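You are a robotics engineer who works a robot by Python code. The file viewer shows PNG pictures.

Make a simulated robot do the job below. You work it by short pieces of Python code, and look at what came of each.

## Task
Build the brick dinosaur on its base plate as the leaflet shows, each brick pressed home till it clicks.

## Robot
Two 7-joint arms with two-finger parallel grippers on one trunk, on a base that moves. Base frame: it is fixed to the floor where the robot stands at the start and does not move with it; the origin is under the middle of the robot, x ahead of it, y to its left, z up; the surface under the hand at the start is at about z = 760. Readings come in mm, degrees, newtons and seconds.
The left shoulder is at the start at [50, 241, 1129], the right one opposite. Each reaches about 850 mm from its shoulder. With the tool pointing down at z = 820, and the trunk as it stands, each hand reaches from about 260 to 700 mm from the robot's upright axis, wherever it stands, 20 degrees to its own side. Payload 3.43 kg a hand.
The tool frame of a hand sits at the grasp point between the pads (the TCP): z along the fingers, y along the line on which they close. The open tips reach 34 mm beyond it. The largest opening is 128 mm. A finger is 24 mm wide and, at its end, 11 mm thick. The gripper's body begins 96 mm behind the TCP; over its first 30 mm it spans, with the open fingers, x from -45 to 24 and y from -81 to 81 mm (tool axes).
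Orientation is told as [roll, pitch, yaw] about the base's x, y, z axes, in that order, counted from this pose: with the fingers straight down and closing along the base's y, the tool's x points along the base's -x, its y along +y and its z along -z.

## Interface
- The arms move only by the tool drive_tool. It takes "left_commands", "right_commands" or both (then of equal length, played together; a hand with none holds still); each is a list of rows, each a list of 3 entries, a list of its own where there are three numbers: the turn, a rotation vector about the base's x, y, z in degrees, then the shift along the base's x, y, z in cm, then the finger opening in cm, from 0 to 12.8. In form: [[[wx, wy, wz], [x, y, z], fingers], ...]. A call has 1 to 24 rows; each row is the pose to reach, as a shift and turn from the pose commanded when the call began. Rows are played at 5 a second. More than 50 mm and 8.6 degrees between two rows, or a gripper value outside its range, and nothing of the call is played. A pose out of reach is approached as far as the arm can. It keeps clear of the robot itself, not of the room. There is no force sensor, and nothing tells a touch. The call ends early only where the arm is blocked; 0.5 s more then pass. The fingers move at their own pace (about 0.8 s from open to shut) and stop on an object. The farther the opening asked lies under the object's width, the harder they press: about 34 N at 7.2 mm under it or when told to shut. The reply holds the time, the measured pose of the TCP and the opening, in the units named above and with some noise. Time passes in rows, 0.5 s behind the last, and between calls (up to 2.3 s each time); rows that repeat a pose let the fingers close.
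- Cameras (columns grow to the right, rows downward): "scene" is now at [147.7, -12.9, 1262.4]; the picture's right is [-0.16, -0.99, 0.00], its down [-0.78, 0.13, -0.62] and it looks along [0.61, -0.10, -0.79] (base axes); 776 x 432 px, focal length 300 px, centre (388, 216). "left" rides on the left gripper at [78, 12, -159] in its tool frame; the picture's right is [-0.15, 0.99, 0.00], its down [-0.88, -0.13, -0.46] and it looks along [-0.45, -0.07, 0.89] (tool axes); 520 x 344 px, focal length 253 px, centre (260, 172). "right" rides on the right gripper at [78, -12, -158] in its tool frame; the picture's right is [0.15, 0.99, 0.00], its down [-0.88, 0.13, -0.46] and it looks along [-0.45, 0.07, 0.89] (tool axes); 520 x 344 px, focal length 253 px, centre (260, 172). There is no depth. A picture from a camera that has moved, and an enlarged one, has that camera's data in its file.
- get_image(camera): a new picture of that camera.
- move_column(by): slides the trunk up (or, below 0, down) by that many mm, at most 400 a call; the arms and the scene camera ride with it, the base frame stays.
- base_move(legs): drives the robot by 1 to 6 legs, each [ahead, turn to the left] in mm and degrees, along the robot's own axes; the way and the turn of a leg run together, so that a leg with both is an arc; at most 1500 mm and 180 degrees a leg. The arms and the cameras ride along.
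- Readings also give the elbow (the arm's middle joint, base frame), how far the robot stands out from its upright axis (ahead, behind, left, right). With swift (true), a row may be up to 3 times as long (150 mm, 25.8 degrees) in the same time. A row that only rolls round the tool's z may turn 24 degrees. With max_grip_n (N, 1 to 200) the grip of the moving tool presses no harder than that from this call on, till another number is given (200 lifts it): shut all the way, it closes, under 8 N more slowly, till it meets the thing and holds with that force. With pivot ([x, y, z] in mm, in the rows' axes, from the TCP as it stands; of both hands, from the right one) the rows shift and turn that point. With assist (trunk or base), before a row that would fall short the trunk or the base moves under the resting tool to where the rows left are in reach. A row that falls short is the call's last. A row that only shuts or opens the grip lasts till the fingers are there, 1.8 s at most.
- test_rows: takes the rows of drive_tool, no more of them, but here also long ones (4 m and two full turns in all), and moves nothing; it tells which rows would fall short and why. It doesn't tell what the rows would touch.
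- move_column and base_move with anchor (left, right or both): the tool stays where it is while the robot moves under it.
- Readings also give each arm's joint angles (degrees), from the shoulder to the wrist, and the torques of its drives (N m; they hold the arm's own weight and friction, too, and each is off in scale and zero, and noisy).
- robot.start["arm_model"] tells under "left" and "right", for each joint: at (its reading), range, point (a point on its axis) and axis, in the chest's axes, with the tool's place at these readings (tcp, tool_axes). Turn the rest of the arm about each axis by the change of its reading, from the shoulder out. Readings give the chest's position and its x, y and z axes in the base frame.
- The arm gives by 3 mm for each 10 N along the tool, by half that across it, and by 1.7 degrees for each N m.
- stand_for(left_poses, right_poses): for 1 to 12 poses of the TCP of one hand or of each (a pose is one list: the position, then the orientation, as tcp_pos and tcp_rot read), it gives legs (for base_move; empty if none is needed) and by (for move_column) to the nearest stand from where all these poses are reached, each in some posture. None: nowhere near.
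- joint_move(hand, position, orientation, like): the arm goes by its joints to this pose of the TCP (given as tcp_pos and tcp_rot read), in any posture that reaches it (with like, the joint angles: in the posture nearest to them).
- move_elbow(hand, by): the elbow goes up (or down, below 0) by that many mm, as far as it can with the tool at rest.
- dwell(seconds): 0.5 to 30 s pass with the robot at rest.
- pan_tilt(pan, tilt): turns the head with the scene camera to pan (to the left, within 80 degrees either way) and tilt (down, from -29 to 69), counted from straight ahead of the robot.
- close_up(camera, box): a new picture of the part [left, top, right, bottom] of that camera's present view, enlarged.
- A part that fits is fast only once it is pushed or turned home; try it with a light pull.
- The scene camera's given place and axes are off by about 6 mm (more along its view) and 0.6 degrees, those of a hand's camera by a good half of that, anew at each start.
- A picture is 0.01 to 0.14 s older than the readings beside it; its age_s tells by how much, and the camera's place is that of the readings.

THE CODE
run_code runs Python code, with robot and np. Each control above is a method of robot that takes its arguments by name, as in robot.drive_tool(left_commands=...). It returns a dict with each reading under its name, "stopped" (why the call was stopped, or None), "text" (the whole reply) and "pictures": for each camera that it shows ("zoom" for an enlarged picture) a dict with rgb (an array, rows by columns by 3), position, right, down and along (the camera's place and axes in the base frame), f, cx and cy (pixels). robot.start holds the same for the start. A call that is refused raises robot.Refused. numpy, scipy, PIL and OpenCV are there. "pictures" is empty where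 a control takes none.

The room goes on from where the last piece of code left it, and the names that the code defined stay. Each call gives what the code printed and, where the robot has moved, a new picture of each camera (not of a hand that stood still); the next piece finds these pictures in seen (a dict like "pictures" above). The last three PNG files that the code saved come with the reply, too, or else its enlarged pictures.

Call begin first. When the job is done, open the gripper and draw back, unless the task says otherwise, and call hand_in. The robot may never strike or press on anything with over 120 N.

Request:
begin()

```text
The code runs in /workdir/runs/start0.
t: 0.0
left_tcp_pos: [426.7, 108.7, 1048.9]
left_tcp_rot: [0.1, -0.1, -0.1]
left_grip_width: 128.0
left_joint angles: [111.5, 30.2, -88.7, 98.4, -69.7, 99.0, -109.9]
left_joint torques: [13.02, 0.25, 4.84, -1.89, 0.05, -0.05, 0.01]
left_elbow: [306.4, 381.2, 1233.0]
right_tcp_pos: [344.3, -144.7, 1028.0]
right_tcp_rot: [0.0, -0.1, -0.1]
right_grip_width: 128.1
right_joint angles: [98.6, 40.2, -72.0, 120.6, -71.7, 106.5, -95.9]
right_joint torques: [10.57, -0.11, 6.14, -1.34, 0.11, 0.01, 0.0]
right_elbow: [293.7, -425.9, 1172.4]
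trunk travel left (down, up): [-300.0, 101.0]
robot x, y, heading: [-0.3, 4.8, -0.3]
stands out: [472.0, 280.0, 438.0, 493.0]
chest position: [-0.3, -0.7, 1128.6]
chest axes: [[1.0, 0.0, 0.0], [0.0, 1.0, 0.0], [0.0, 0.0, 1.0]]
head pan, tilt: [-9.4, 51.9]
at 0 s; pictures: scene, right, left
```

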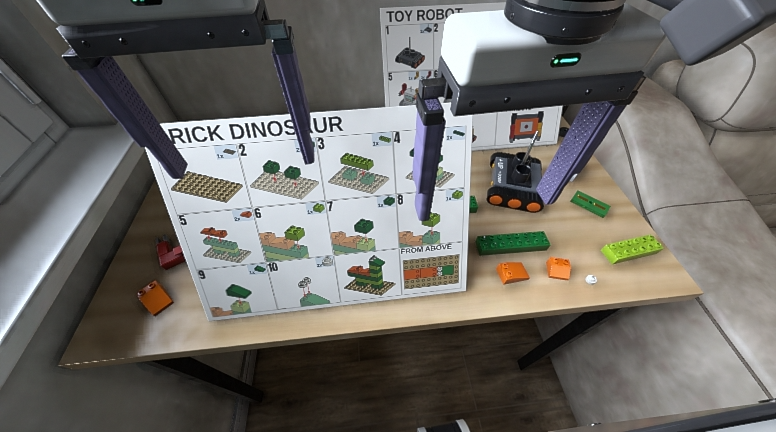

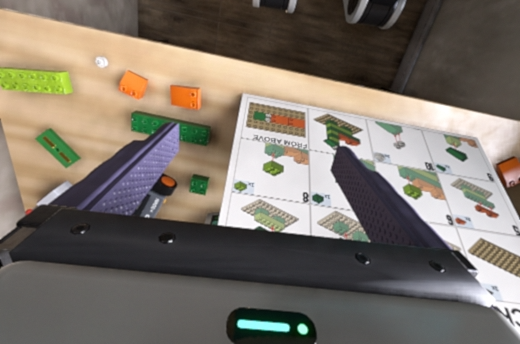

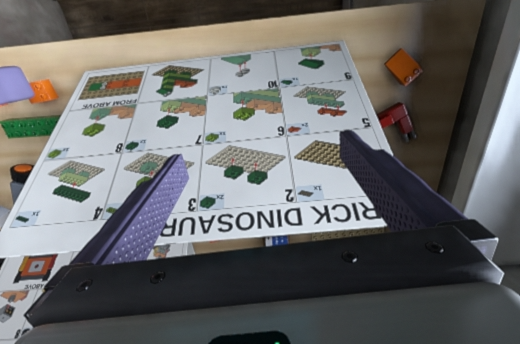

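```python
import numpy as np, cv2
from PIL import Image
print(robot.start.keys())
print(robot.start['arm_model'])
def save(p,name):
    Image.fromarray(p['rgb'] if isinstance(p,dict) else p).save(name)
r=robot.close_up(camera='scene',box=[140,100,480,330])
print(r['text'])
z=r['pictures']['zoom']
print(z['rgb'].shape, {k:v for k,v in z.items() if k!='rgb'})
```

```text
dict_keys(['stopped', 'text', 't', 'left_tcp_pos', 'left_tcp_rot', 'left_grip_width', 'left_joint angles', 'left_joint torques', 'left_elbow', 'right_tcp_pos', 'right_tcp_rot', 'right_grip_width', 'right_joint angles', 'right_joint torques', 'right_elbow', 'trunk travel left (down, up)', 'robot x, y, heading', 'stands out', 'chest position', 'chest axes', 'head pan, tilt', 'pictures', 'arm_model'])
{'left': {'at': [111.51, 30.2, -88.72, 98.44, -69.68, 98.95, -109.93], 'range': [[-66.0, 170.0], [-23.0, 147.0], [-147.0, 147.0], [2.0, 144.0], [-164.0, 164.0], [-115.0, 115.0], [-172.0, 172.0]], 'point': [[50.0, 176.7, 0.0], [50.0, 241.1, 0.0], [124.8, 287.9, 29.5], [308.4, 379.8, 102.4], [358.0, 298.1, 124.3], [426.7, 108.7, 156.2], [426.8, 108.6, 101.2]], 'axis': [[0.0, -1.0, 0.0], [-0.3667, 0.0, 0.9303], [-0.804, -0.503, -0.317], [0.3771, -0.0193, -0.926], [-0.3368, 0.9285, -0.1565], [0.94, 0.3411, 0.0007], [-0.001, 0.0005, 1.0]], 'slides': [False, False, False, False, False, False, False], 'tcp': [427.0, 108.6, -79.8], 'tool_axes': [[-1.0, -0.0001, -0.001], [-0.0001, 1.0, -0.0005], [0.001, -0.0005, -1.0]]}, 'right': {'at': [98.63, 40.22, -71.95, 120.58, -71.72, 106.53, -95.91], 'range': [[-66.0, 170.0], [-23.0, 147.0], [-147.0, 147.0], [2.0, 144.0], [-164.0, 164.0], [-115.0, 115.0], [-172.0, 172.0]], 'point': [[50.0, -176.8, 0.0], [50.0, -241.2, 0.0], [120.2, -301.2, 10.6], [295.2, -426.8, 43.5], [323.4, -339.0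, 76.8], [343.5, -144.5, 134.9], [343.6, -144.5, 79.9]], 'axis': [[0.0, -1.0, 0.0], [0.15, 0.0, -0.9887], [0.7549, -0.6458, 0.1145], [-0.3404, -0.2365, 0.9101], [0.0986, 0.9535, 0.2847], [-0.9947, 0.103, -0.0006], [0.0006, 0.0002, -1.0]], 'slides': [False, False, False, False, False, False, False], 'tcp': [343.7, -144.4, -101.1], 'tool_axes': [[-1.0, 0.0001, -0.0006], [0.0001, 1.0, 0.0002], [0.0006, 0.0002, -1.0]]}}
1.88 times; it has an f, cx and cy of its own
(432, 776, 3) {'position': array([ 147.7,  -12.9, 1262.4]), 'right': array([-0.1634, -0.9866,  0.    ]), 'down': array([-0.7768,  0.1286, -0.6164]), 'along': array([ 0.6082, -0.1007, -0.7874]), 'f': 564.0, 'cx': 534.5, 'cy': 217.9, 'age_s': 0.049}
at 0 s; pictures: 002_zoom.png
```

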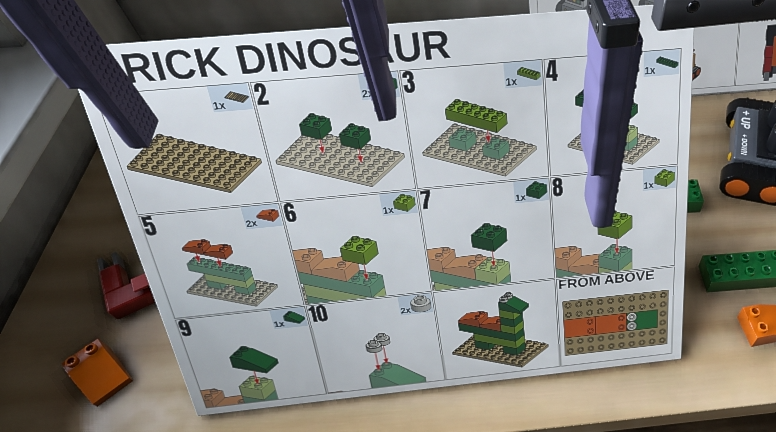

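```python
from scipy.spatial.transform import Rotation as Rot
def lin(dp,n,g,rv=(0,0,0)):
    return [[list(np.array(rv,float)*(i+1)/n),list(np.array(dp,float)/10*(i+1)/n),g] for i in range(n)]
L=lin([-40,230,40],8,12.8); Rr=lin([0,-200,60],8,12.8)
print(robot.test_rows(left_commands=L,right_commands=Rr)['text'])
r=robot.drive_tool(left_commands=L,right_commands=Rr)
print(r['text'])
```

```text
every row is in reach
t: 2.1
left_tcp_pos: [387.6, 337.1, 1088.9]
left_tcp_rot: [-0.2, -0.1, 0.0]
left_grip_width: 128.0
left_joint angles: [120.4, 65.3, -90.0, 105.1, -69.4, 112.7, -136.0]
left_joint torques: [9.22, -3.83, 4.13, -1.27, -0.03, 0.03, 0.04]
left_elbow: [177.3, 512.2, 1200.5]
right_tcp_pos: [341.8, -345.9, 1087.2]
right_tcp_rot: [0.2, 0.0, -0.1]
right_grip_width: 128.1
right_joint angles: [120.6, 72.2, -85.8, 113.8, -66.1, 115.8, -132.4]
right_joint torques: [6.57, -4.49, 5.78, -1.46, 0.01, 0.14, 0.03]
right_elbow: [148.0, -529.1, 1184.5]
left joints allow a turn about the tool's z of: [30.0, -310.0]
right joints allow a turn about the tool's z of: [310.0, -40.0]
trunk travel left (down, up): [-300.0, 101.0]
robot x, y, heading: [-0.3, 4.8, -0.3]
stands out: [436.0, 280.0, 577.0, 594.0]
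chest position: [1.9, -0.2, 1126.1]
chest axes: [[1.0, 0.0, -0.0003], [0.0, 1.0, 0.0001], [0.0003, -0.0001, 1.0]]
head pan, tilt: [-9.4, 51.9]
at 2 s; pictures: scene, right, left
```

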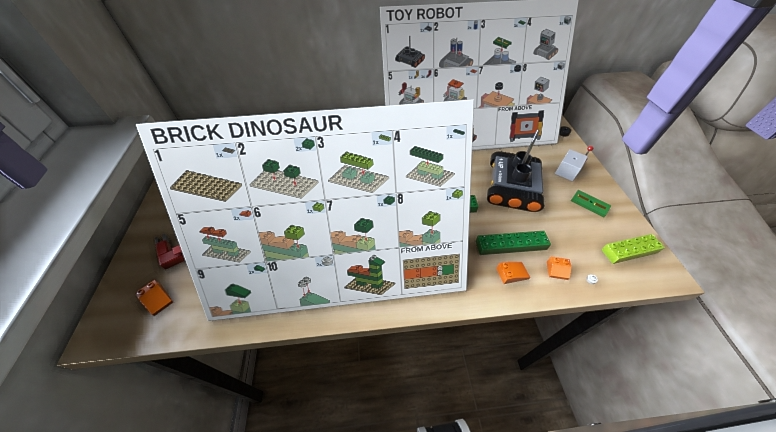

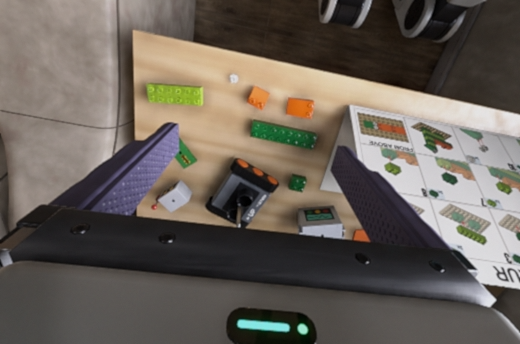

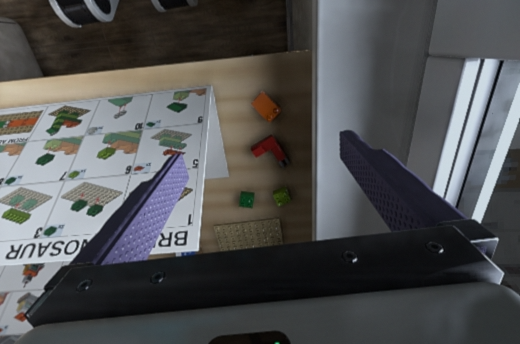

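```python
def zoom(cam,box,name=None):
    r=robot.close_up(camera=cam,box=box)
    z=r['pictures']['zoom']
    if name: save(z,name)
    return z
z=zoom('scene',[150,130,330,230],'a.png')
z=zoom('scene',[310,120,480,215],'b.png')
z=zoom('scene',[170,195,340,290],'c.png')
```

```text
at 2 s; pictures: a.png, b.png, c.png
```

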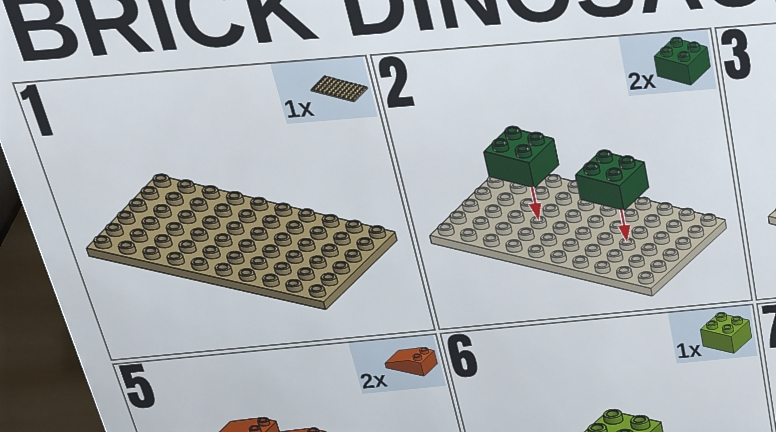

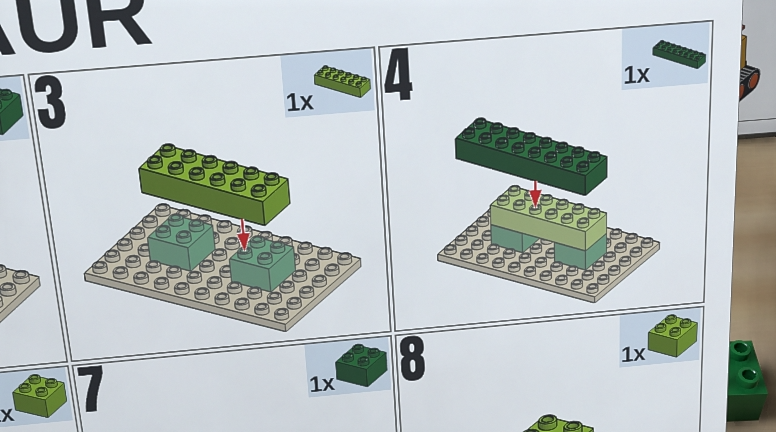

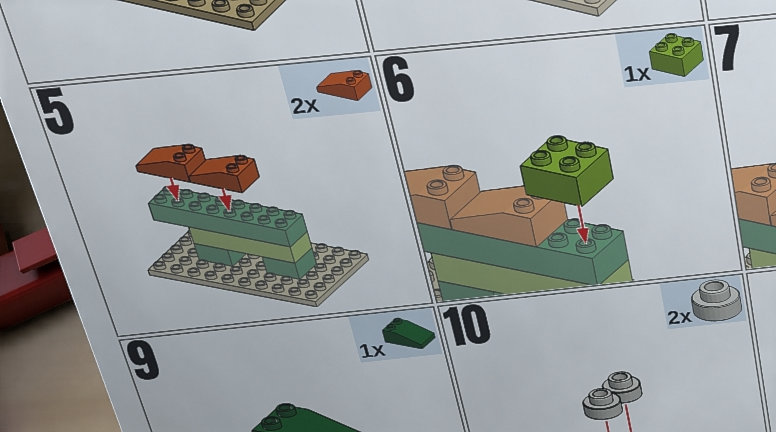

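```python
z=zoom('scene',[320,180,470,262],'a.png')
z=zoom('scene',[190,245,345,325],'b.png')
z=zoom('scene',[335,235,470,305],'c.png')
```

```text
at 2 s; pictures: a.png, b.png, c.png
```

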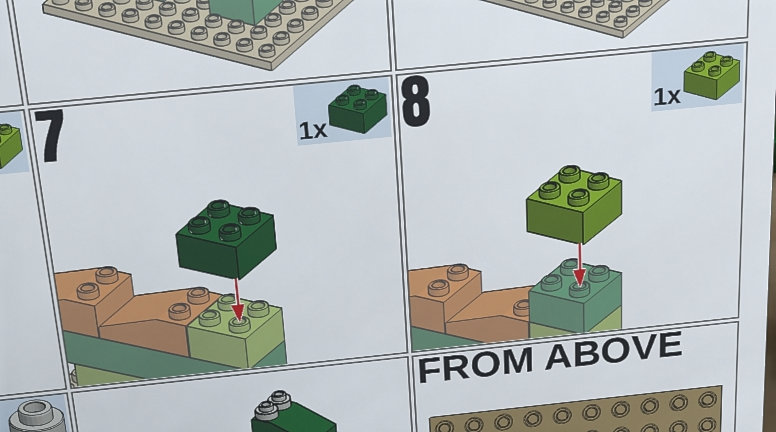

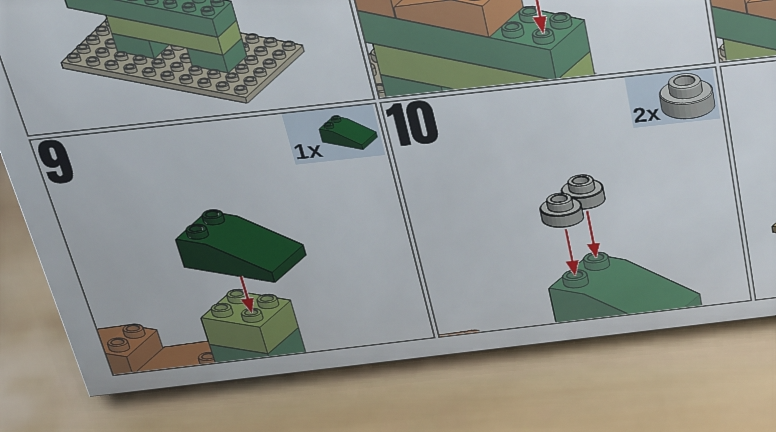

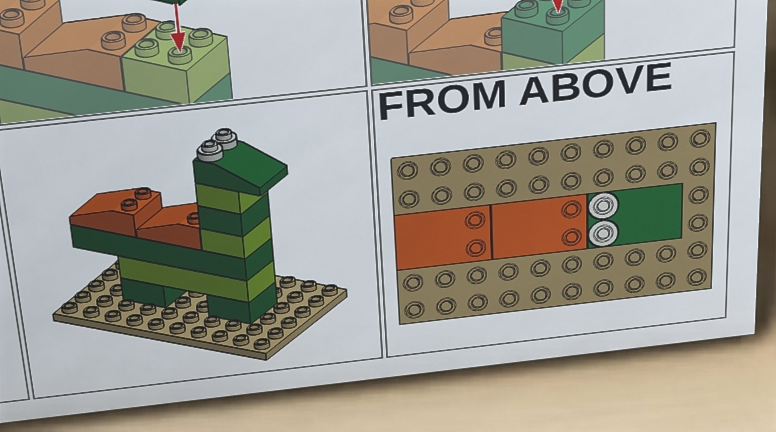

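```python
def ray(p,u,v):
    d=np.array(p['along'])+np.array(p['right'])*(u-p['cx'])/p['f']+np.array(p['down'])*(v-p['cy'])/p['f']
    return np.array(p['position'],float),d/np.linalg.norm(d)
def bp(p,u,v,z=760):
    o,d=ray(p,u,v); return o+d*(z-o[2])/d[2]
def proj(p,X):
    X=np.atleast_2d(np.array(X,float))-np.array(p['position'])
    a=X@np.array(p['along'])
    return np.stack([p['cx']+p['f']*(X@np.array(p['right']))/a,p['cy']+p['f']*(X@np.array(p['down']))/a],1)
def tri(obs):
    A=np.zeros((3,3));b=np.zeros(3)
    for p,u,v in obs:
        o,d=ray(p,u,v);M=np.eye(3)-np.outer(d,d);A+=M;b+=M@o
    X=np.linalg.solve(A,b)
    return X,[np.round(proj(p,X)[0]-[u,v],1) for p,u,v in obs]
np.set_printoptions(precision=2,suppress=True,linewidth=160)
S=seen['scene'];Lp=seen['left'];Rp=seen['right']
for n,uv in dict(tl=(58,365),tr=(703,294),leafBL=(209,320),leafBR=(466,291),or1=(155,298),or2=(513,272),or3=(559,268),wh=(593,279),g8=(513,243),l6=(632,248),rob=(516,195),leaf2R=(557,145)).items():
    print(n,bp(S,*uv))
print('leafTL',tri([(S,137,124),(Lp,199,251)]))
print('leafBL',tri([(S,209,320),(Lp,212,86)]))
print('leafBR',tri([(S,466,291),(Rp,349,105)]))
print('table corner',tri([(S,703,294),(Rp,133,30)]),tri([(S,58,365),(Lp,310,50)]))
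for n,uv in dict(g=(247,199),l=(282,197),pl1=(215,225),pl2=(280,218),leafback=(229,177),edge=(313,240)).items(): print(n,bp(Lp,*uv))
z=zoom('left',[170,60,340,260],'a.png')
z=zoom('right',[120,50,380,250],'b.png')
z=zoom('scene',[440,100,700,300],'c.png')
```

```text
tl [331.98 466.37 760.  ]
tr [ 271.95 -594.89  760.  ]
leafBL [366.08 252.96 760.  ]
leafBR [ 345.42 -185.57  760.  ]
or1 [421.55 353.45 760.  ]
or2 [ 367.02 -283.15  760.  ]
or3 [ 360.81 -371.14  760.  ]
wh [ 329.95 -420.71  760.  ]
g8 [ 427.01 -309.59  760.  ]
l6 [ 378.1  -534.02  760.  ]
rob [ 546.27 -369.26  760.  ]
leaf2R [ 693.34 -547.87  760.  ]
leafTL (array([ 516.62,  246.7 , 1031.29]), [array([-0.2,  3.3]), array([-0.9,  3.6])])
leafBL (array([367.44, 251.72, 761.27]), [array([ 0.6, -1.2]), array([ 0.2, -1.1])])
leafBR (array([ 338.82, -179.46,  777.54]), [array([-0.1, -0.2]), array([-0. , -0.2])])
table corner (array([ 269.45, -558.16,  789.72]), [array([-3.5, -2.5]), array([-1.4, -3.8])]) (array([326.69, 430.04, 794.64]), [array([ 5., -6.]), array([ 1.6, -5.4])])
g [623.36 272.38 760.  ]
l [629.61 352.38 760.  ]
pl1 [686.18 182.62 760.  ]
pl2 [688.09 341.26 760.  ]
leafback [561.12 243.1  760.  ]
edge [768.33 415.71 760.  ]
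at 2 s; pictures: a.png, b.png, c.png
```

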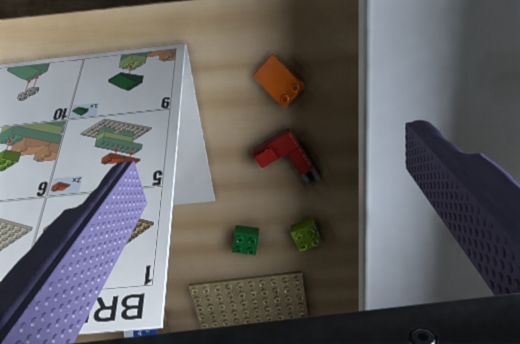

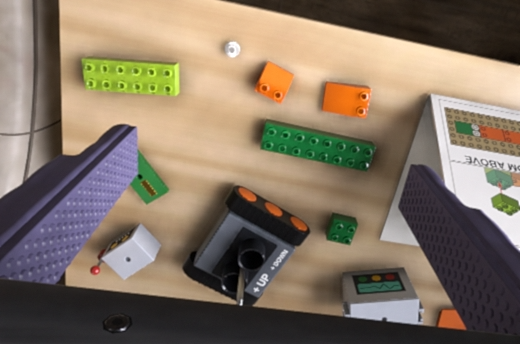

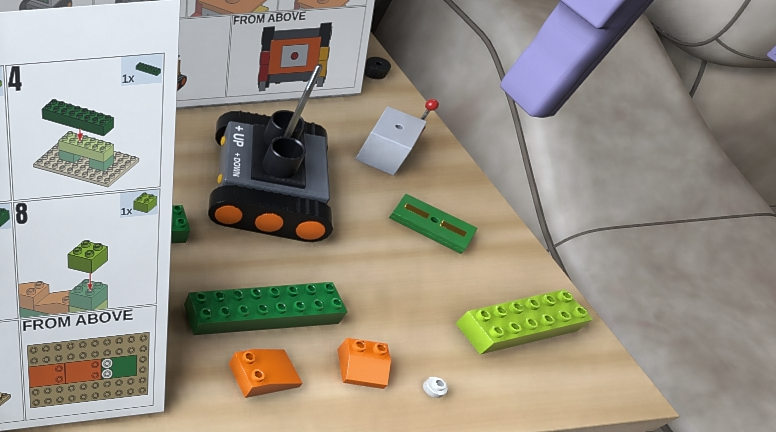

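```python
R0=np.diag([-1.,1,-1])
def Rm(rpy): return Rot.from_euler('xyz',rpy,degrees=True).as_matrix()@R0
def rpy(R): return Rot.from_matrix(R@R0).as_euler('xyz',degrees=True)
ST={}
def upd(r,show=False):
    for k,v in r.items():
        if k not in('pictures','text'): ST[k]=v
    if r.get('stopped'): print('STOPPED:',r['stopped'])
    if show: print(r['text'])
    return r
def brief():
    for h in('left','right'):
        print(h,ST[h+'_tcp_pos'],ST[h+'_tcp_rot'],'w',ST[h+'_grip_width'],'elb',ST[h+'_elbow'],'q',ST[h+'_joint angles'])
    print('t',ST['t'],'base',ST['robot x, y, heading'],'chest',ST['chest position'],'out',ST['stands out'])
r=upd(robot.move_column(by=100)); brief()
r=upd(robot.pan_tilt(pan=0,tilt=50))
```

```text
left [387.7, 336.4, 1188.1] [0.0, 0.0, 0.1] w 128.0 elb [179.8, 514.0, 1304.6] q [120.2, 65.3, -90.2, 105.5, -69.5, 112.4, -135.7]
right [340.7, -344.4, 1188.3] [0.0, 0.0, 0.1] w 128.1 elb [146.3, -527.2, 1287.4] q [121.3, 72.3, -87.0, 114.2, -66.2, 115.2, -132.4]
t 3.9 base [-0.3, 4.8, -0.3] chest [0.4, 0.4, 1228.0] out [436.0, 280.0, 577.0, 593.0]
at 5 s; pictures: scene, right, left
```

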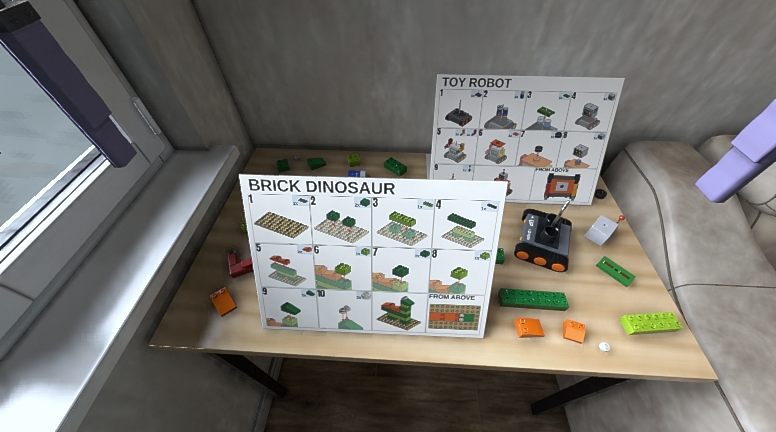

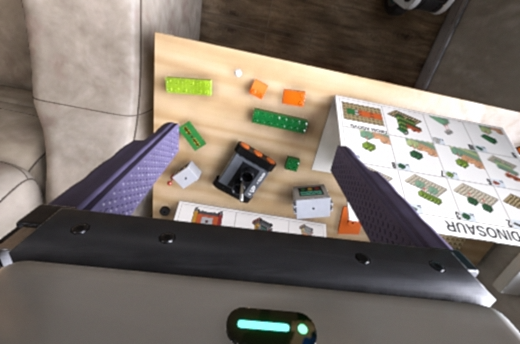

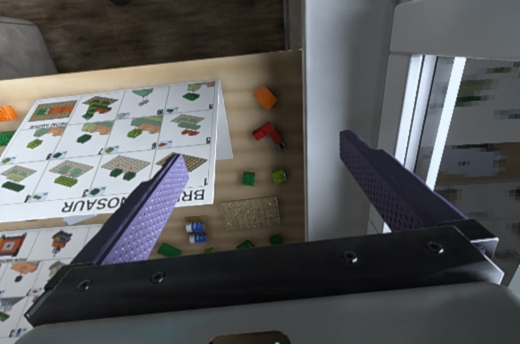

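```python
def pose(h): return np.array(ST[h+'_tcp_pos'],float),Rm(ST[h+'_tcp_rot'])
def mkrows(dp,rv,g,step=40,astep=7,n=None):
    dp=np.array(dp,float);rv=np.array(rv,float)
    if n is None: n=int(max(1,np.ceil(np.linalg.norm(dp)/step),np.ceil(np.linalg.norm(rv)/astep)))
    return [[[float(x) for x in rv*(i+1)/n],[float(x) for x in dp/10*(i+1)/n],float(g)] for i in range(n)]
G={'left':12.8,'right':12.8}
def delta(h,p,r=None):
    p0,Rc=pose(h)
    dp=np.zeros(3) if p is None else np.array(p,float)-p0
    if r is None: rv=np.zeros(3)
    else:
        Rt=r if np.ndim(r)==2 else Rm(r)
        rv=Rot.from_matrix(Rt@Rc.T).as_rotvec(degrees=True)
    return dp,rv
def test(h,p,r=None):
    dp,rv=delta(h,p,r)
    rows=mkrows(dp,rv,G[h])
    if len(rows)>24: rows=mkrows(dp,rv,G[h],n=24)
    return robot.test_rows(**{h+'_commands':rows})['text']
def rel(h,dp,rv=(0,0,0),g=None,step=40,astep=7,n=None,hold=0,**kw):
    if g is not None: G[h]=g
    rows=mkrows(dp,rv,G[h],step,astep,n)
    rows+= [rows[-1]]*hold
    if len(rows)>24:
        rel(h,np.array(dp)/2,np.array(rv)/2,None,step,astep,None,0,**kw)
        if ST.get('stopped'): return
        return rel(h,np.array(dp)/2,np.array(rv)/2,None,step,astep,None,hold,**kw)
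    r=upd(robot.drive_tool(**{h+'_commands':rows},**kw))
    if 'short' in r['text']: print([l for l in r['text'].split('\n') if 'short' in l])
    return r
def goto(h,p,r=None,g=None,**kw):
    dp,rv=delta(h,p,r)
    return rel(h,dp,rv,g,**kw)
print(test('left',[600,250,1150],[0,0,0]))
print(test('right',[560,-150,1150],[0,0,0]))
```

```text
every row is in reach
every row is in reach
at 5 s; pictures: scene
```

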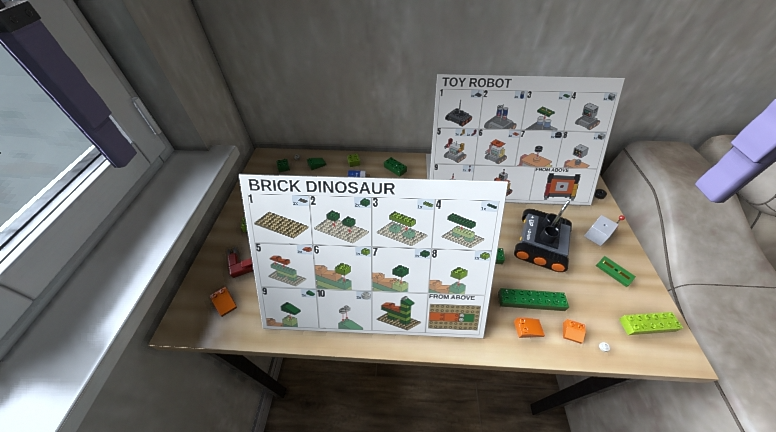

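```python
r=goto('left',[610,240,1150],[0,0,0]); brief()
S=r['pictures']['scene']
for n,uv in dict(farL=(253,149),g=(282,165),gs=(317,163),l=(353,159),g2=(394,167),wh=(298,158)).items(): print(n,bp(S,*uv,z=765))
```

```text
left [613.0, 241.5, 1149.1] [0.0, 0.0, 0.1] w 128.0 elb [334.0, 332.9, 1316.3] q [107.0, 20.5, -94.2, 41.9, -80.6, 103.0, -158.1]
right [341.0, -343.4, 1188.0] [0.0, 0.0, 0.1] w 128.1 elb [147.5, -530.8, 1291.6] q [121.3, 72.2, -87.0, 114.2, -66.2, 115.2, -132.4]
t 7.0 base [-0.3, 4.8, -0.3] chest [-0.2, -0.4, 1229.1] out [658.0, 280.0, 391.0, 593.0]
Traceback (most recent call last):
  File "code8", line 3, in <module>
    S=r['pictures']['scene']
      ~~~~~~~~~~~~~^^^^^^^^^
KeyError: 'scene'
at 7 s; pictures: scene, left
```

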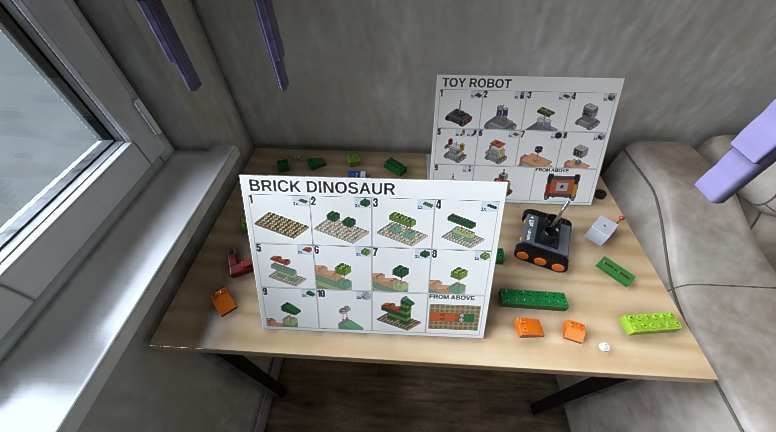

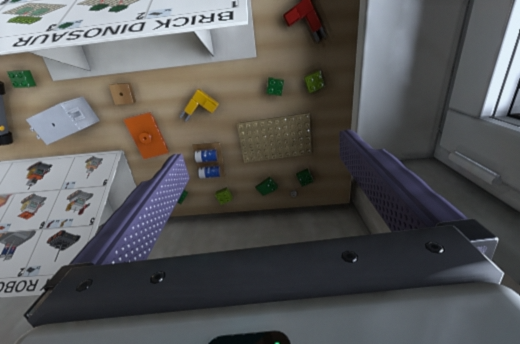

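```python
S=seen['scene'];Lp=seen['left']
for n,uv in dict(farL=(253,149),g=(282,165),gs=(317,163),l=(353,159),g2=(394,167),wh=(298,158)).items(): print(n,bp(S,*uv,z=765))
for n,uv in dict(pl1=(237,125),pl2=(310,113),pl3=(312,152),pl4=(244,162),g=(275,86),l=(315,81),g3=(305,176),gs=(267,186),wh=(293,193),l2=(224,195),corner=(351,203),leafbackL=(256,55),leafbackR=(52,80),top=(247,24)).items(): print(n,bp(Lp,*uv,z=765))
z=zoom('left',[170,60,360,220],'a.png')
z=zoom('scene',[260,130,420,200],'b.png')
z=zoom('left',[0,0,280,170],'c.png')
```

```text
farL [934.12 434.06 765.  ]
g [856.11 323.22 765.  ]
gs [865.51 218.13 765.  ]
l [884.6 109.3 765. ]
g2 [847.19 -17.5  765.  ]
wh [889.29 280.93 765.  ]
pl1 [688.65 179.5  765.  ]
pl2 [685.66 340.25 765.  ]
pl3 [777.43 339.65 765.  ]
pl4 [779.41 179.04 765.  ]
g [619.23 272.22 765.  ]
l [621.51 354.08 765.  ]
g3 [838.24 319.4  765.  ]
gs [852.53 224.09 765.  ]
wh [882.43 286.24 765.  ]
l2 [862.62 112.83 765.  ]
corner [934.65 431.53 765.  ]
leafbackL [556.29 242.46 765.  ]
leafbackR [ 541.12 -174.95  765.  ]
top [502.17 233.96 765.  ]
at 7 s; pictures: a.png, b.png, c.png
```

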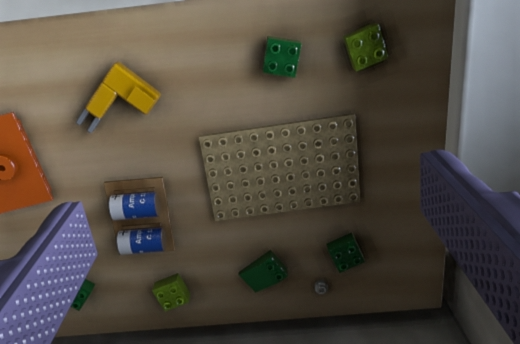

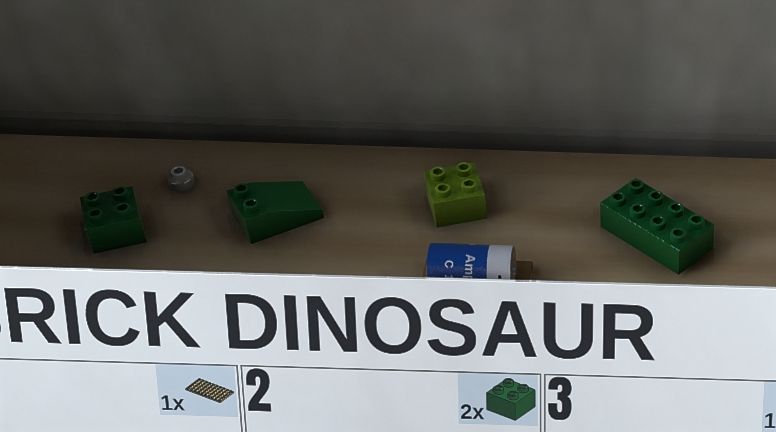

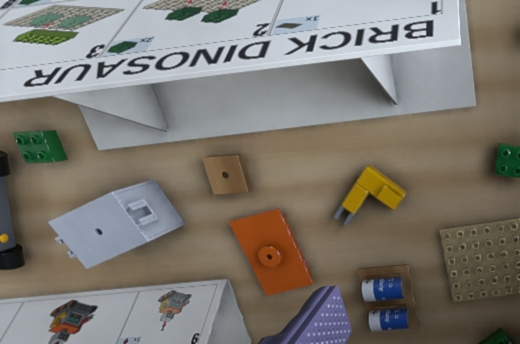

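```python
r=goto('left',[420,300,1170],[0,0,0])
def img(c): return robot.get_image(camera=c)['pictures'][c]
r=upd(robot.pan_tilt(pan=70,tilt=55)); P1=img('scene'); save(P1,'a.png')
r=upd(robot.pan_tilt(pan=-70,tilt=55)); P2=img('scene'); save(P2,'b.png')
r=upd(robot.pan_tilt(pan=0,tilt=69))
print(test('right',[360,-330,1150],[0,35,0]))
```

```text
every row is in reach
at 15 s; pictures: scene, left, a.png, b.png
```

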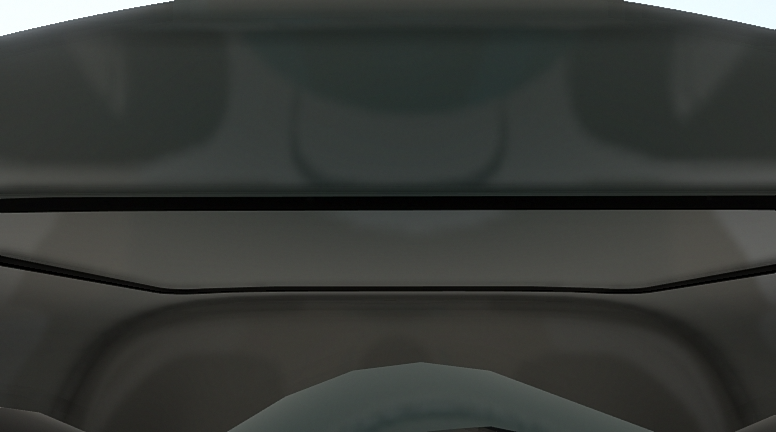

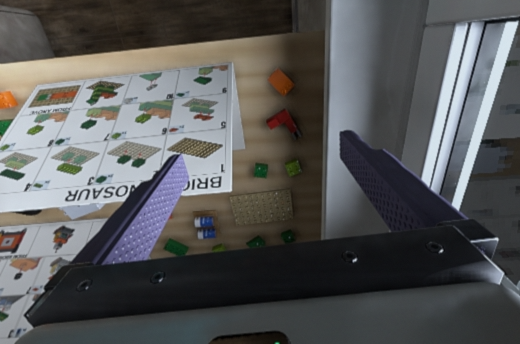

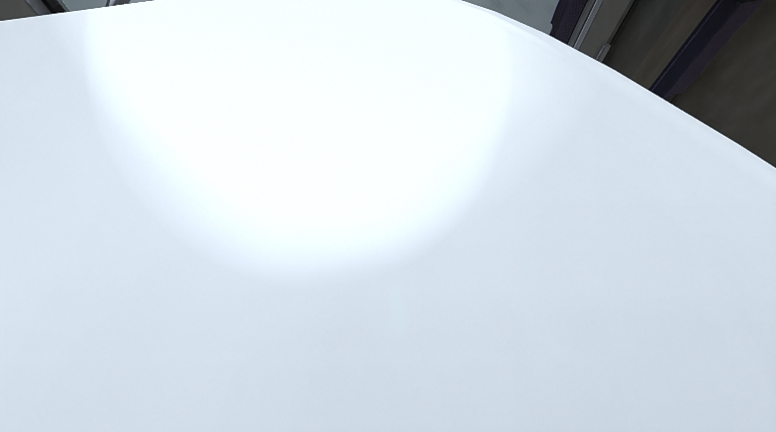

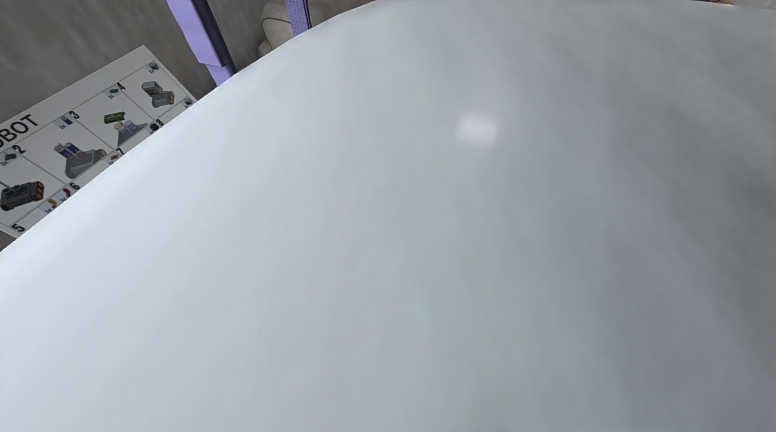

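```python
r=upd(robot.pan_tilt(pan=45,tilt=30)); P1=img('scene'); save(P1,'a.png')
r=upd(robot.pan_tilt(pan=-45,tilt=30)); P2=img('scene'); save(P2,'b.png')
r=upd(robot.pan_tilt(pan=0,tilt=50))
print(test('right',[360,-330,1150],[0,35,-30]))
r=goto('right',[360,-330,1150],[0,35,-30]); brief()
```

```text
every row is in reach
left [418.1, 299.2, 1166.5] [0.0, -0.2, 0.0] w 128.0 elb [209.1, 497.8, 1309.7] q [116.4, 58.7, -91.5, 103.3, -71.3, 107.0, -132.8]
right [359.6, -330.7, 1152.4] [0.1, 34.9, -29.9] w 128.1 elb [196.6, -506.2, 1304.5] q [119.2, 61.3, -109.6, 87.4, -45.8, 115.3, -116.7]
t 21.8 base [-0.3, 4.8, -0.3] chest [0.1, 0.4, 1230.0] out [533.0, 280.0, 559.0, 569.0]
at 22 s; pictures: scene, right, a.png, b.png
```

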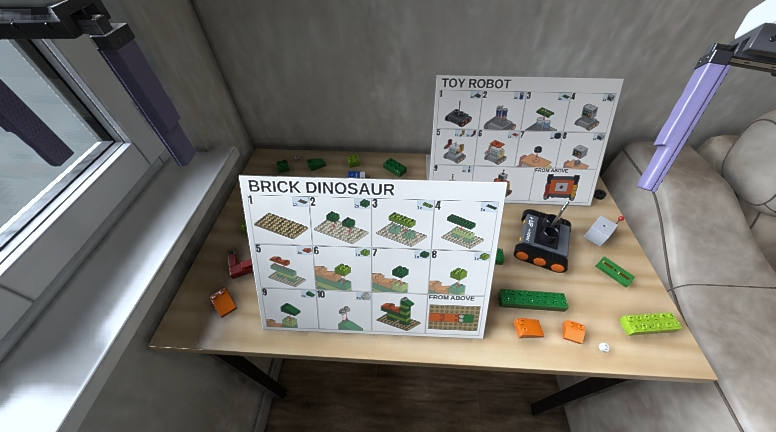

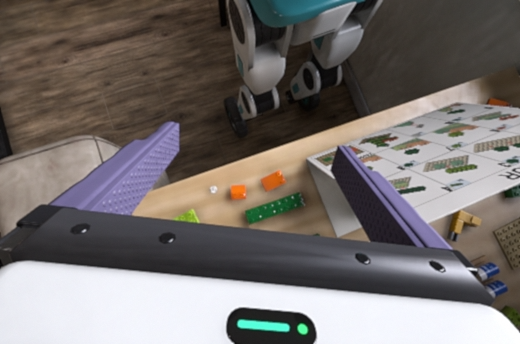

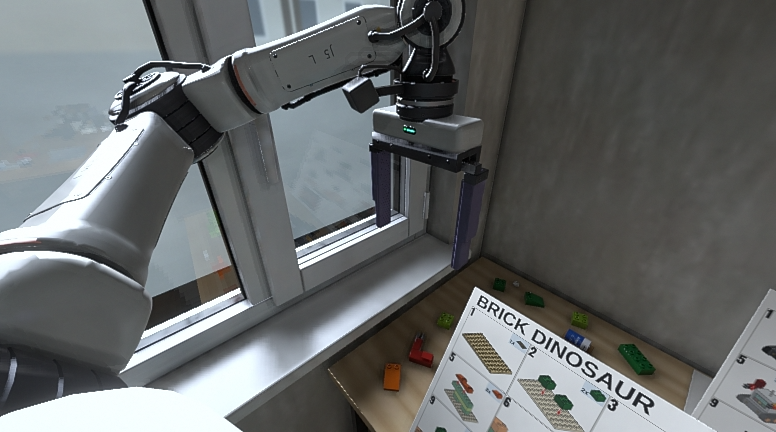

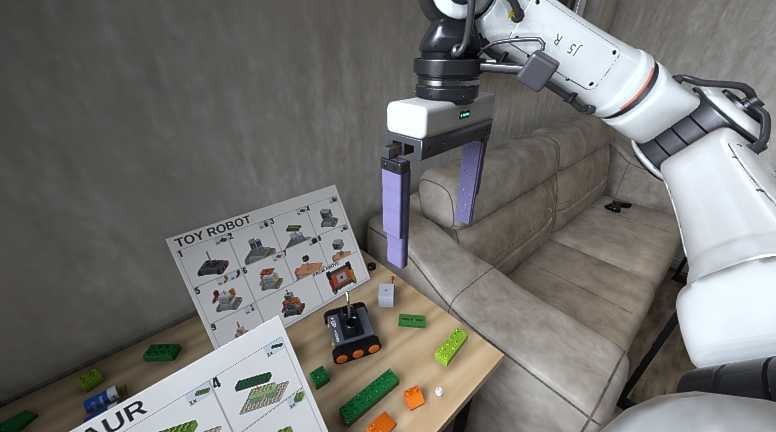

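```python
Ra=seen['right']
for c in ([330,-330,1130],[0,60,-50]),([300,-330,1150],[0,55,-60]),([330,-300,1100],[0,55,-40]):
    print(c,test('right',*c))
```

```text
([330, -330, 1130], [0, 60, -50]) every row is in reach
([300, -330, 1150], [0, 55, -60]) every row is in reach
([330, -300, 1100], [0, 55, -40]) every row is in reach
at 22 s; pictures: scene
```

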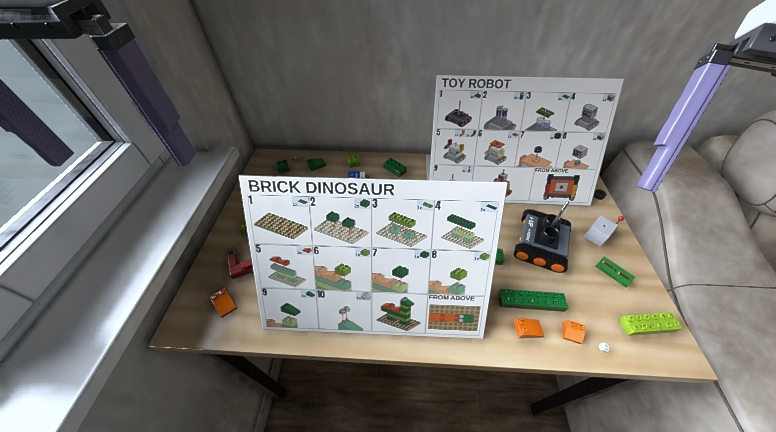

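```python
r=goto('right',[300,-330,1130],[0,58,-55]); brief()
Rb=img('right')
Image.fromarray(Rb['rgb']).resize((1040,688),Image.LANCZOS).save('a.png')
```

```text
left [418.2, 299.4, 1166.5] [-0.1, -0.1, 0.0] w 128.0 elb [209.1, 497.8, 1309.7] q [116.4, 58.7, -91.5, 103.2, -71.3, 107.0, -132.8]
right [299.5, -331.1, 1128.8] [-0.6, 58.2, -55.8] w 128.1 elb [113.9, -543.7, 1249.6] q [113.1, 80.4, -112.1, 94.1, -29.8, 108.7, -101.2]
t 23.3 base [-0.3, 4.8, -0.3] chest [0.2, 0.6, 1230.0] out [466.0, 280.0, 559.0, 599.0]
at 23 s; pictures: scene, right, a.png
```

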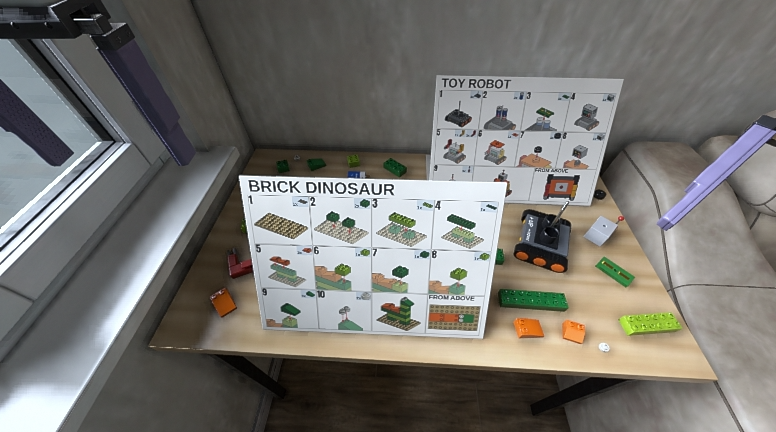

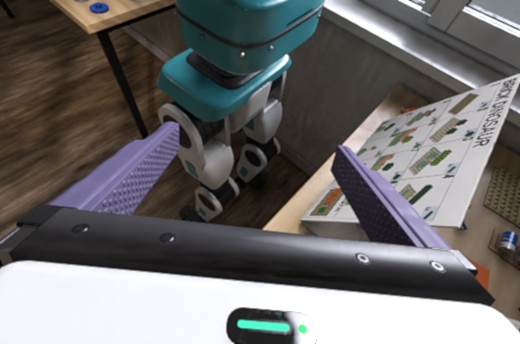

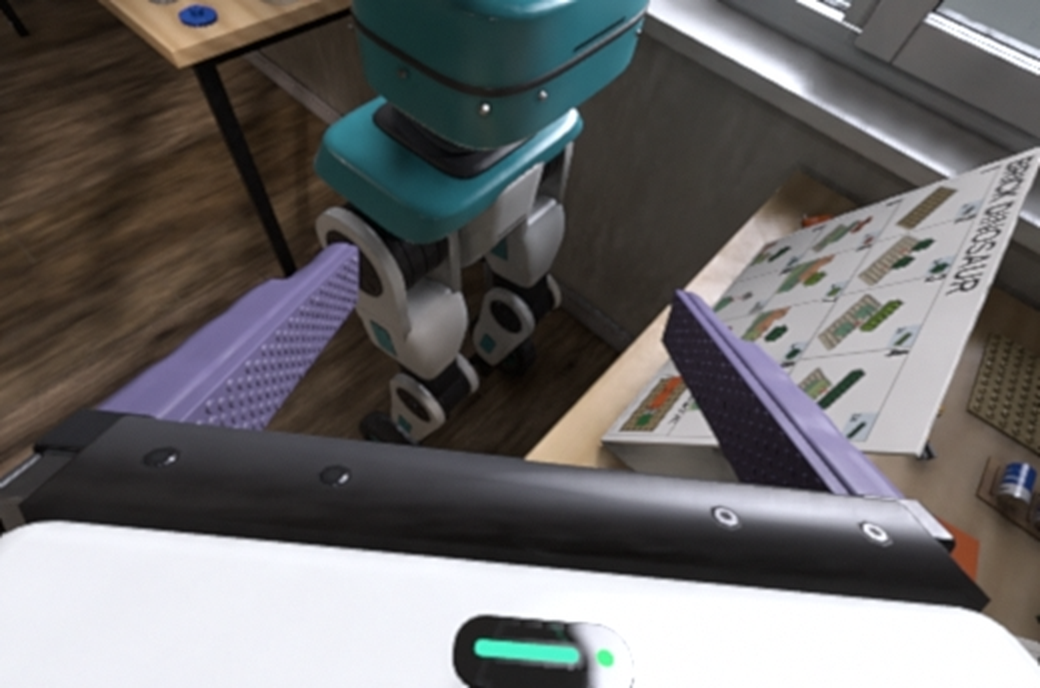

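```python
print('pelvis FR',tri([(Ra,277,24),(Rb,212,119)]))
print('leaf TR',tri([(seen['scene'],505,182),(Rb,463,228)]))
print('leaf TL',tri([(seen['scene'],239,175),(Rb,520,74)]))
print('leaf BR',tri([(seen['scene'],484,338),(Rb,302,220),(Ra,306,158)]))
print('table L',tri([(seen['scene'],151,346),(Rb,400,85)]))
for y in (-100,-80): print(bp(Rb,243,55,z=1000),)
o,d=ray(Rb,242,54); print([o+d*t for t in (400,450,500,550)])
o,d=ray(Rb,272,47); print([o+d*t for t in (400,450,500,550)])
o,d=ray(Rb,290,62); print([o+d*t for t in (600,700,800,900)])
for P in ([733,260,790,0,0,0],[733,260,900,0,0,0],[883,285,790,0,0,0],[865,112,790,0,0,0],[840,320,790,0,0,0]):
    print(P,robot.stand_for(left_poses=[P])['text'])
Image.fromarray(Ra['rgb'][:160,150:420]).resize((1080,640),Image.LANCZOS).save('a.png')
```

```text
pelvis FR (array([  18.27, -109.27,  785.46]), [array([-0.3, -1.2]), array([0.7, 0.8])])
leaf TR (array([ 488.77, -183.02, 1039.96]), [array([0.6, 2.5]), array([4.8, 0.4])])
leaf TL (array([ 505.51,  237.68, 1031.01]), [array([1.7, 6.4]), array([ 7.8, -2.4])])
leaf BR (array([ 340.5 , -178.88,  788.47]), [array([-0.9, -1.6]), array([-1.4, -0.3]), array([-0.1, -0. ])])
table L (array([329.6 , 455.6 , 762.09]), [array([0.1, 0.9]), array([ 0.6, -0. ])])
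[  91.36  -96.25 1000.  ]
[  91.36  -96.25 1000.  ]
[array([ 137.74, -156.63, 1053.63]), array([ 111.78, -124.5 , 1025.46]), array([ 85.82, -92.37, 997.28]), array([ 59.86, -60.23, 969.11])]
[array([ 166.64, -126.23, 1065.91]), array([ 144.3 ,  -90.3 , 1039.27]), array([ 121.95,  -54.36, 1012.64]), array([ 99.61, -18.43, 986.  ])]
[array([121.61,  29.24, 941.77]), array([ 84.31, 103.06, 885.57]), array([ 47.01, 176.89, 829.36]), array([  9.71, 250.71, 773.16])]
[733, 260, 790, 0, 0, 0] legs: [[150.0, 0.0], [0.0, -15.0]]
by: -100.0
[733, 260, 900, 0, 0, 0] legs: [[150.0, 0.0], [0.0, -15.0]]
by: 0.0
[883, 285, 790, 0, 0, 0] legs: [[0.0, 45.0], [212.1, 0.0], [0.0, -135.0]]
by: -300.0
[865, 112, 790, 0, 0, 0] legs: [[0.0, 45.0], [212.1, 0.0], [0.0, -135.0]]
by: -300.0
[840, 320, 790, 0, 0, 0] legs: [[0.0, 63.4], [167.7, 0.0], [0.0, -123.4]]
by: -200.0
at 23 s; pictures: scene, a.png
```

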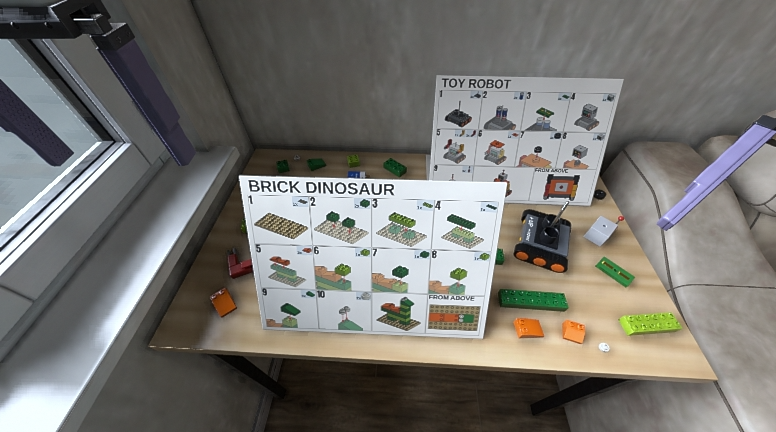

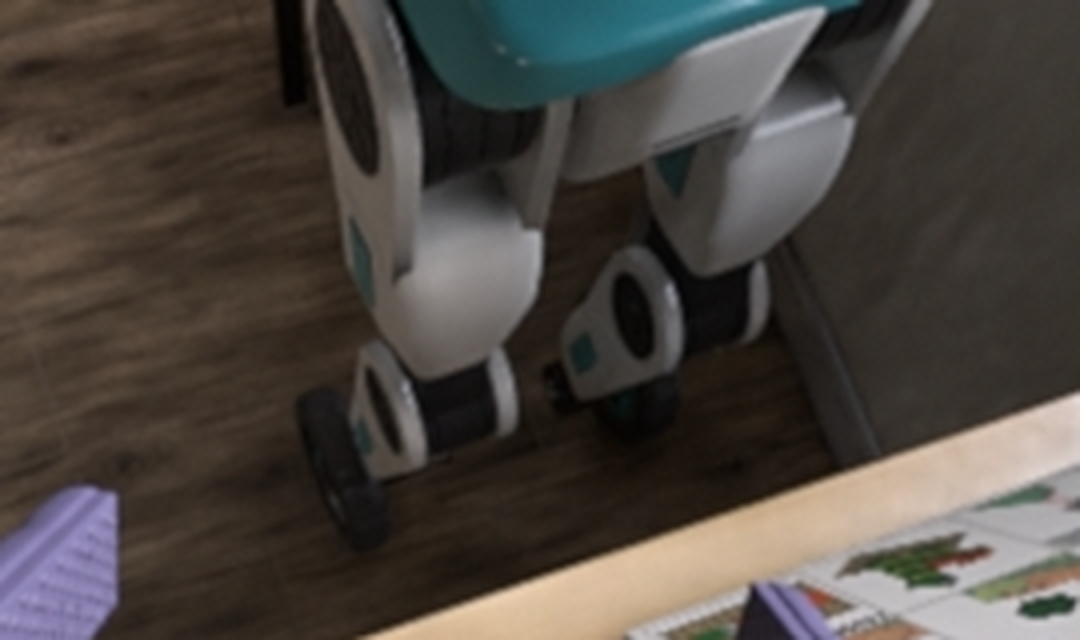

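```python
S0=seen['scene']
print('sill far corner',tri([(S0,238,146),(P1 if False else Lp,352,130)]))
print(test('right',[120,-430,1050],[0,62,-85]))
print(test('right',[200,-400,1080],[0,60,-80]))
print(test('right',[200,-400,1080],[0,75,-80]))
r=goto('left',[430,330,1120],[0,0,0]); La=img('left'); save(La,'a.png')
r=goto('left',[560,250,1120],[0,0,45]); Lb=img('left')
brief()
```

```text
sill far corner (array([669.33, 341.4 , 972.9 ]), [array([-11.6,   1.8]), array([-15.4,   8.4])])
every row is in reach
every row is in reach
every row is in reach
left [557.1, 250.1, 1121.0] [0.2, 0.6, 45.1] w 128.0 elb [305.3, 402.4, 1309.5] q [107.8, 34.9, -96.8, 69.2, -77.2, 98.7, -100.4]
right [300.0, -330.8, 1128.3] [-0.6, 58.1, -55.8] w 128.1 elb [115.4, -542.6, 1251.2] q [113.1, 80.2, -112.1, 94.0, -29.9, 108.7, -101.3]
t 25.9 base [-0.3, 4.8, -0.3] chest [-0.0, 0.5, 1229.8] out [625.0, 280.0, 467.0, 599.0]
at 26 s; pictures: scene, left, a.png
```

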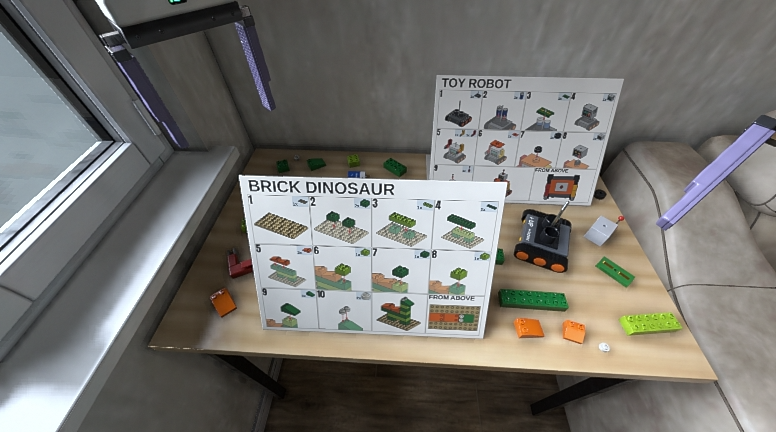

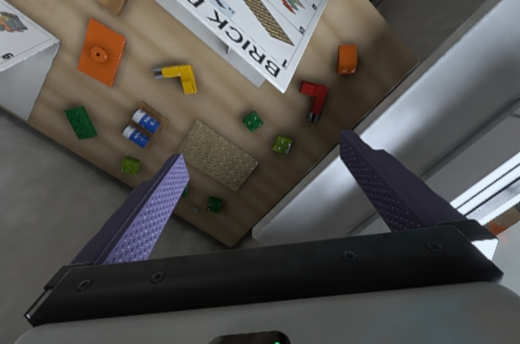

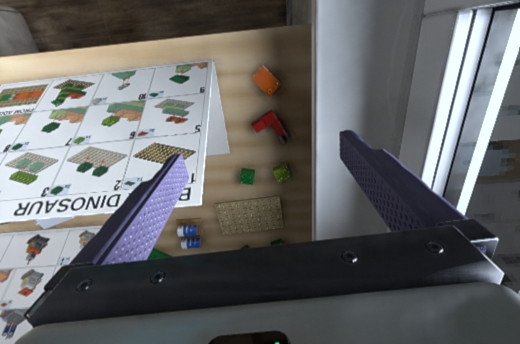

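```python
S0=seen['scene']
print('sill far corner',tri([(S0,238,146),(Lb,252,235)]))
print('table far corner',tri([(S0,253,149),(Lb,232,248),(Lp,351,203)]))
print('leafTL',tri([(S0,239,175),(Lb,284,93),(La,203,203),(Lp,247,24)]))
for z in (800,830,860): print(z,bp(La,314,100,z),bp(La,313,230,z),bp(Lb,490,10,z),bp(Lb,300,185,z),bp(S0,75,432,z))
r=goto('right',[200,-400,1080],[0,70,-82]); brief()
Rc=img('right')
Image.fromarray(Rc['rgb']).resize((1040,688),Image.LANCZOS).save('a.png')
```

```text
sill far corner (array([765.32, 380.21, 903.85]), [array([-2.5,  0.5]), array([-3. , -0.6])])
table far corner (array([927.78, 430.58, 771.2 ]), [array([-0.4,  0.2]), array([-1.4,  0.4]), array([ 0.5, -0.8])])
leafTL (array([ 516.33,  245.62, 1029.5 ]), [array([-0.7,  2.3]), array([-3. ,  0.9]), array([-1.4,  3.2]), array([ 2.2, -3.1])])
800 [462.58 425.55 800.  ] [771.59 407.76 800.  ] [231.56 472.36 800.  ] [661.06 438.12 800.  ] [193.29 480.31 800.  ]
830 [455.78 420.27 830.  ] [745.5  403.59 830.  ] [248.02 455.61 830.  ] [650.73 423.51 830.  ] [191.03 454.85 830.  ]
860 [448.99 414.99 860.  ] [719.41 399.42 860.  ] [264.47 438.86 860.  ] [640.39 408.89 860.  ] [188.78 429.4  860.  ]
left [556.7, 250.8, 1121.6] [-0.1, 0.3, 45.0] w 128.0 elb [302.5, 399.9, 1308.5] q [108.1, 34.9, -96.7, 69.2, -77.1, 98.9, -100.6]
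right [200.3, -398.1, 1080.1] [1.4, 69.9, -80.7] w 128.1 elb [-52.2, -530.4, 1183.4] q [109.3, 115.0, -112.6, 99.7, -31.4, 108.5, -101.6]
t 27.4 base [-0.3, 4.8, -0.3] chest [0.5, 0.2, 1227.4] out [624.0, 280.0, 467.0, 666.0]
at 27 s; pictures: scene, right, a.png
```

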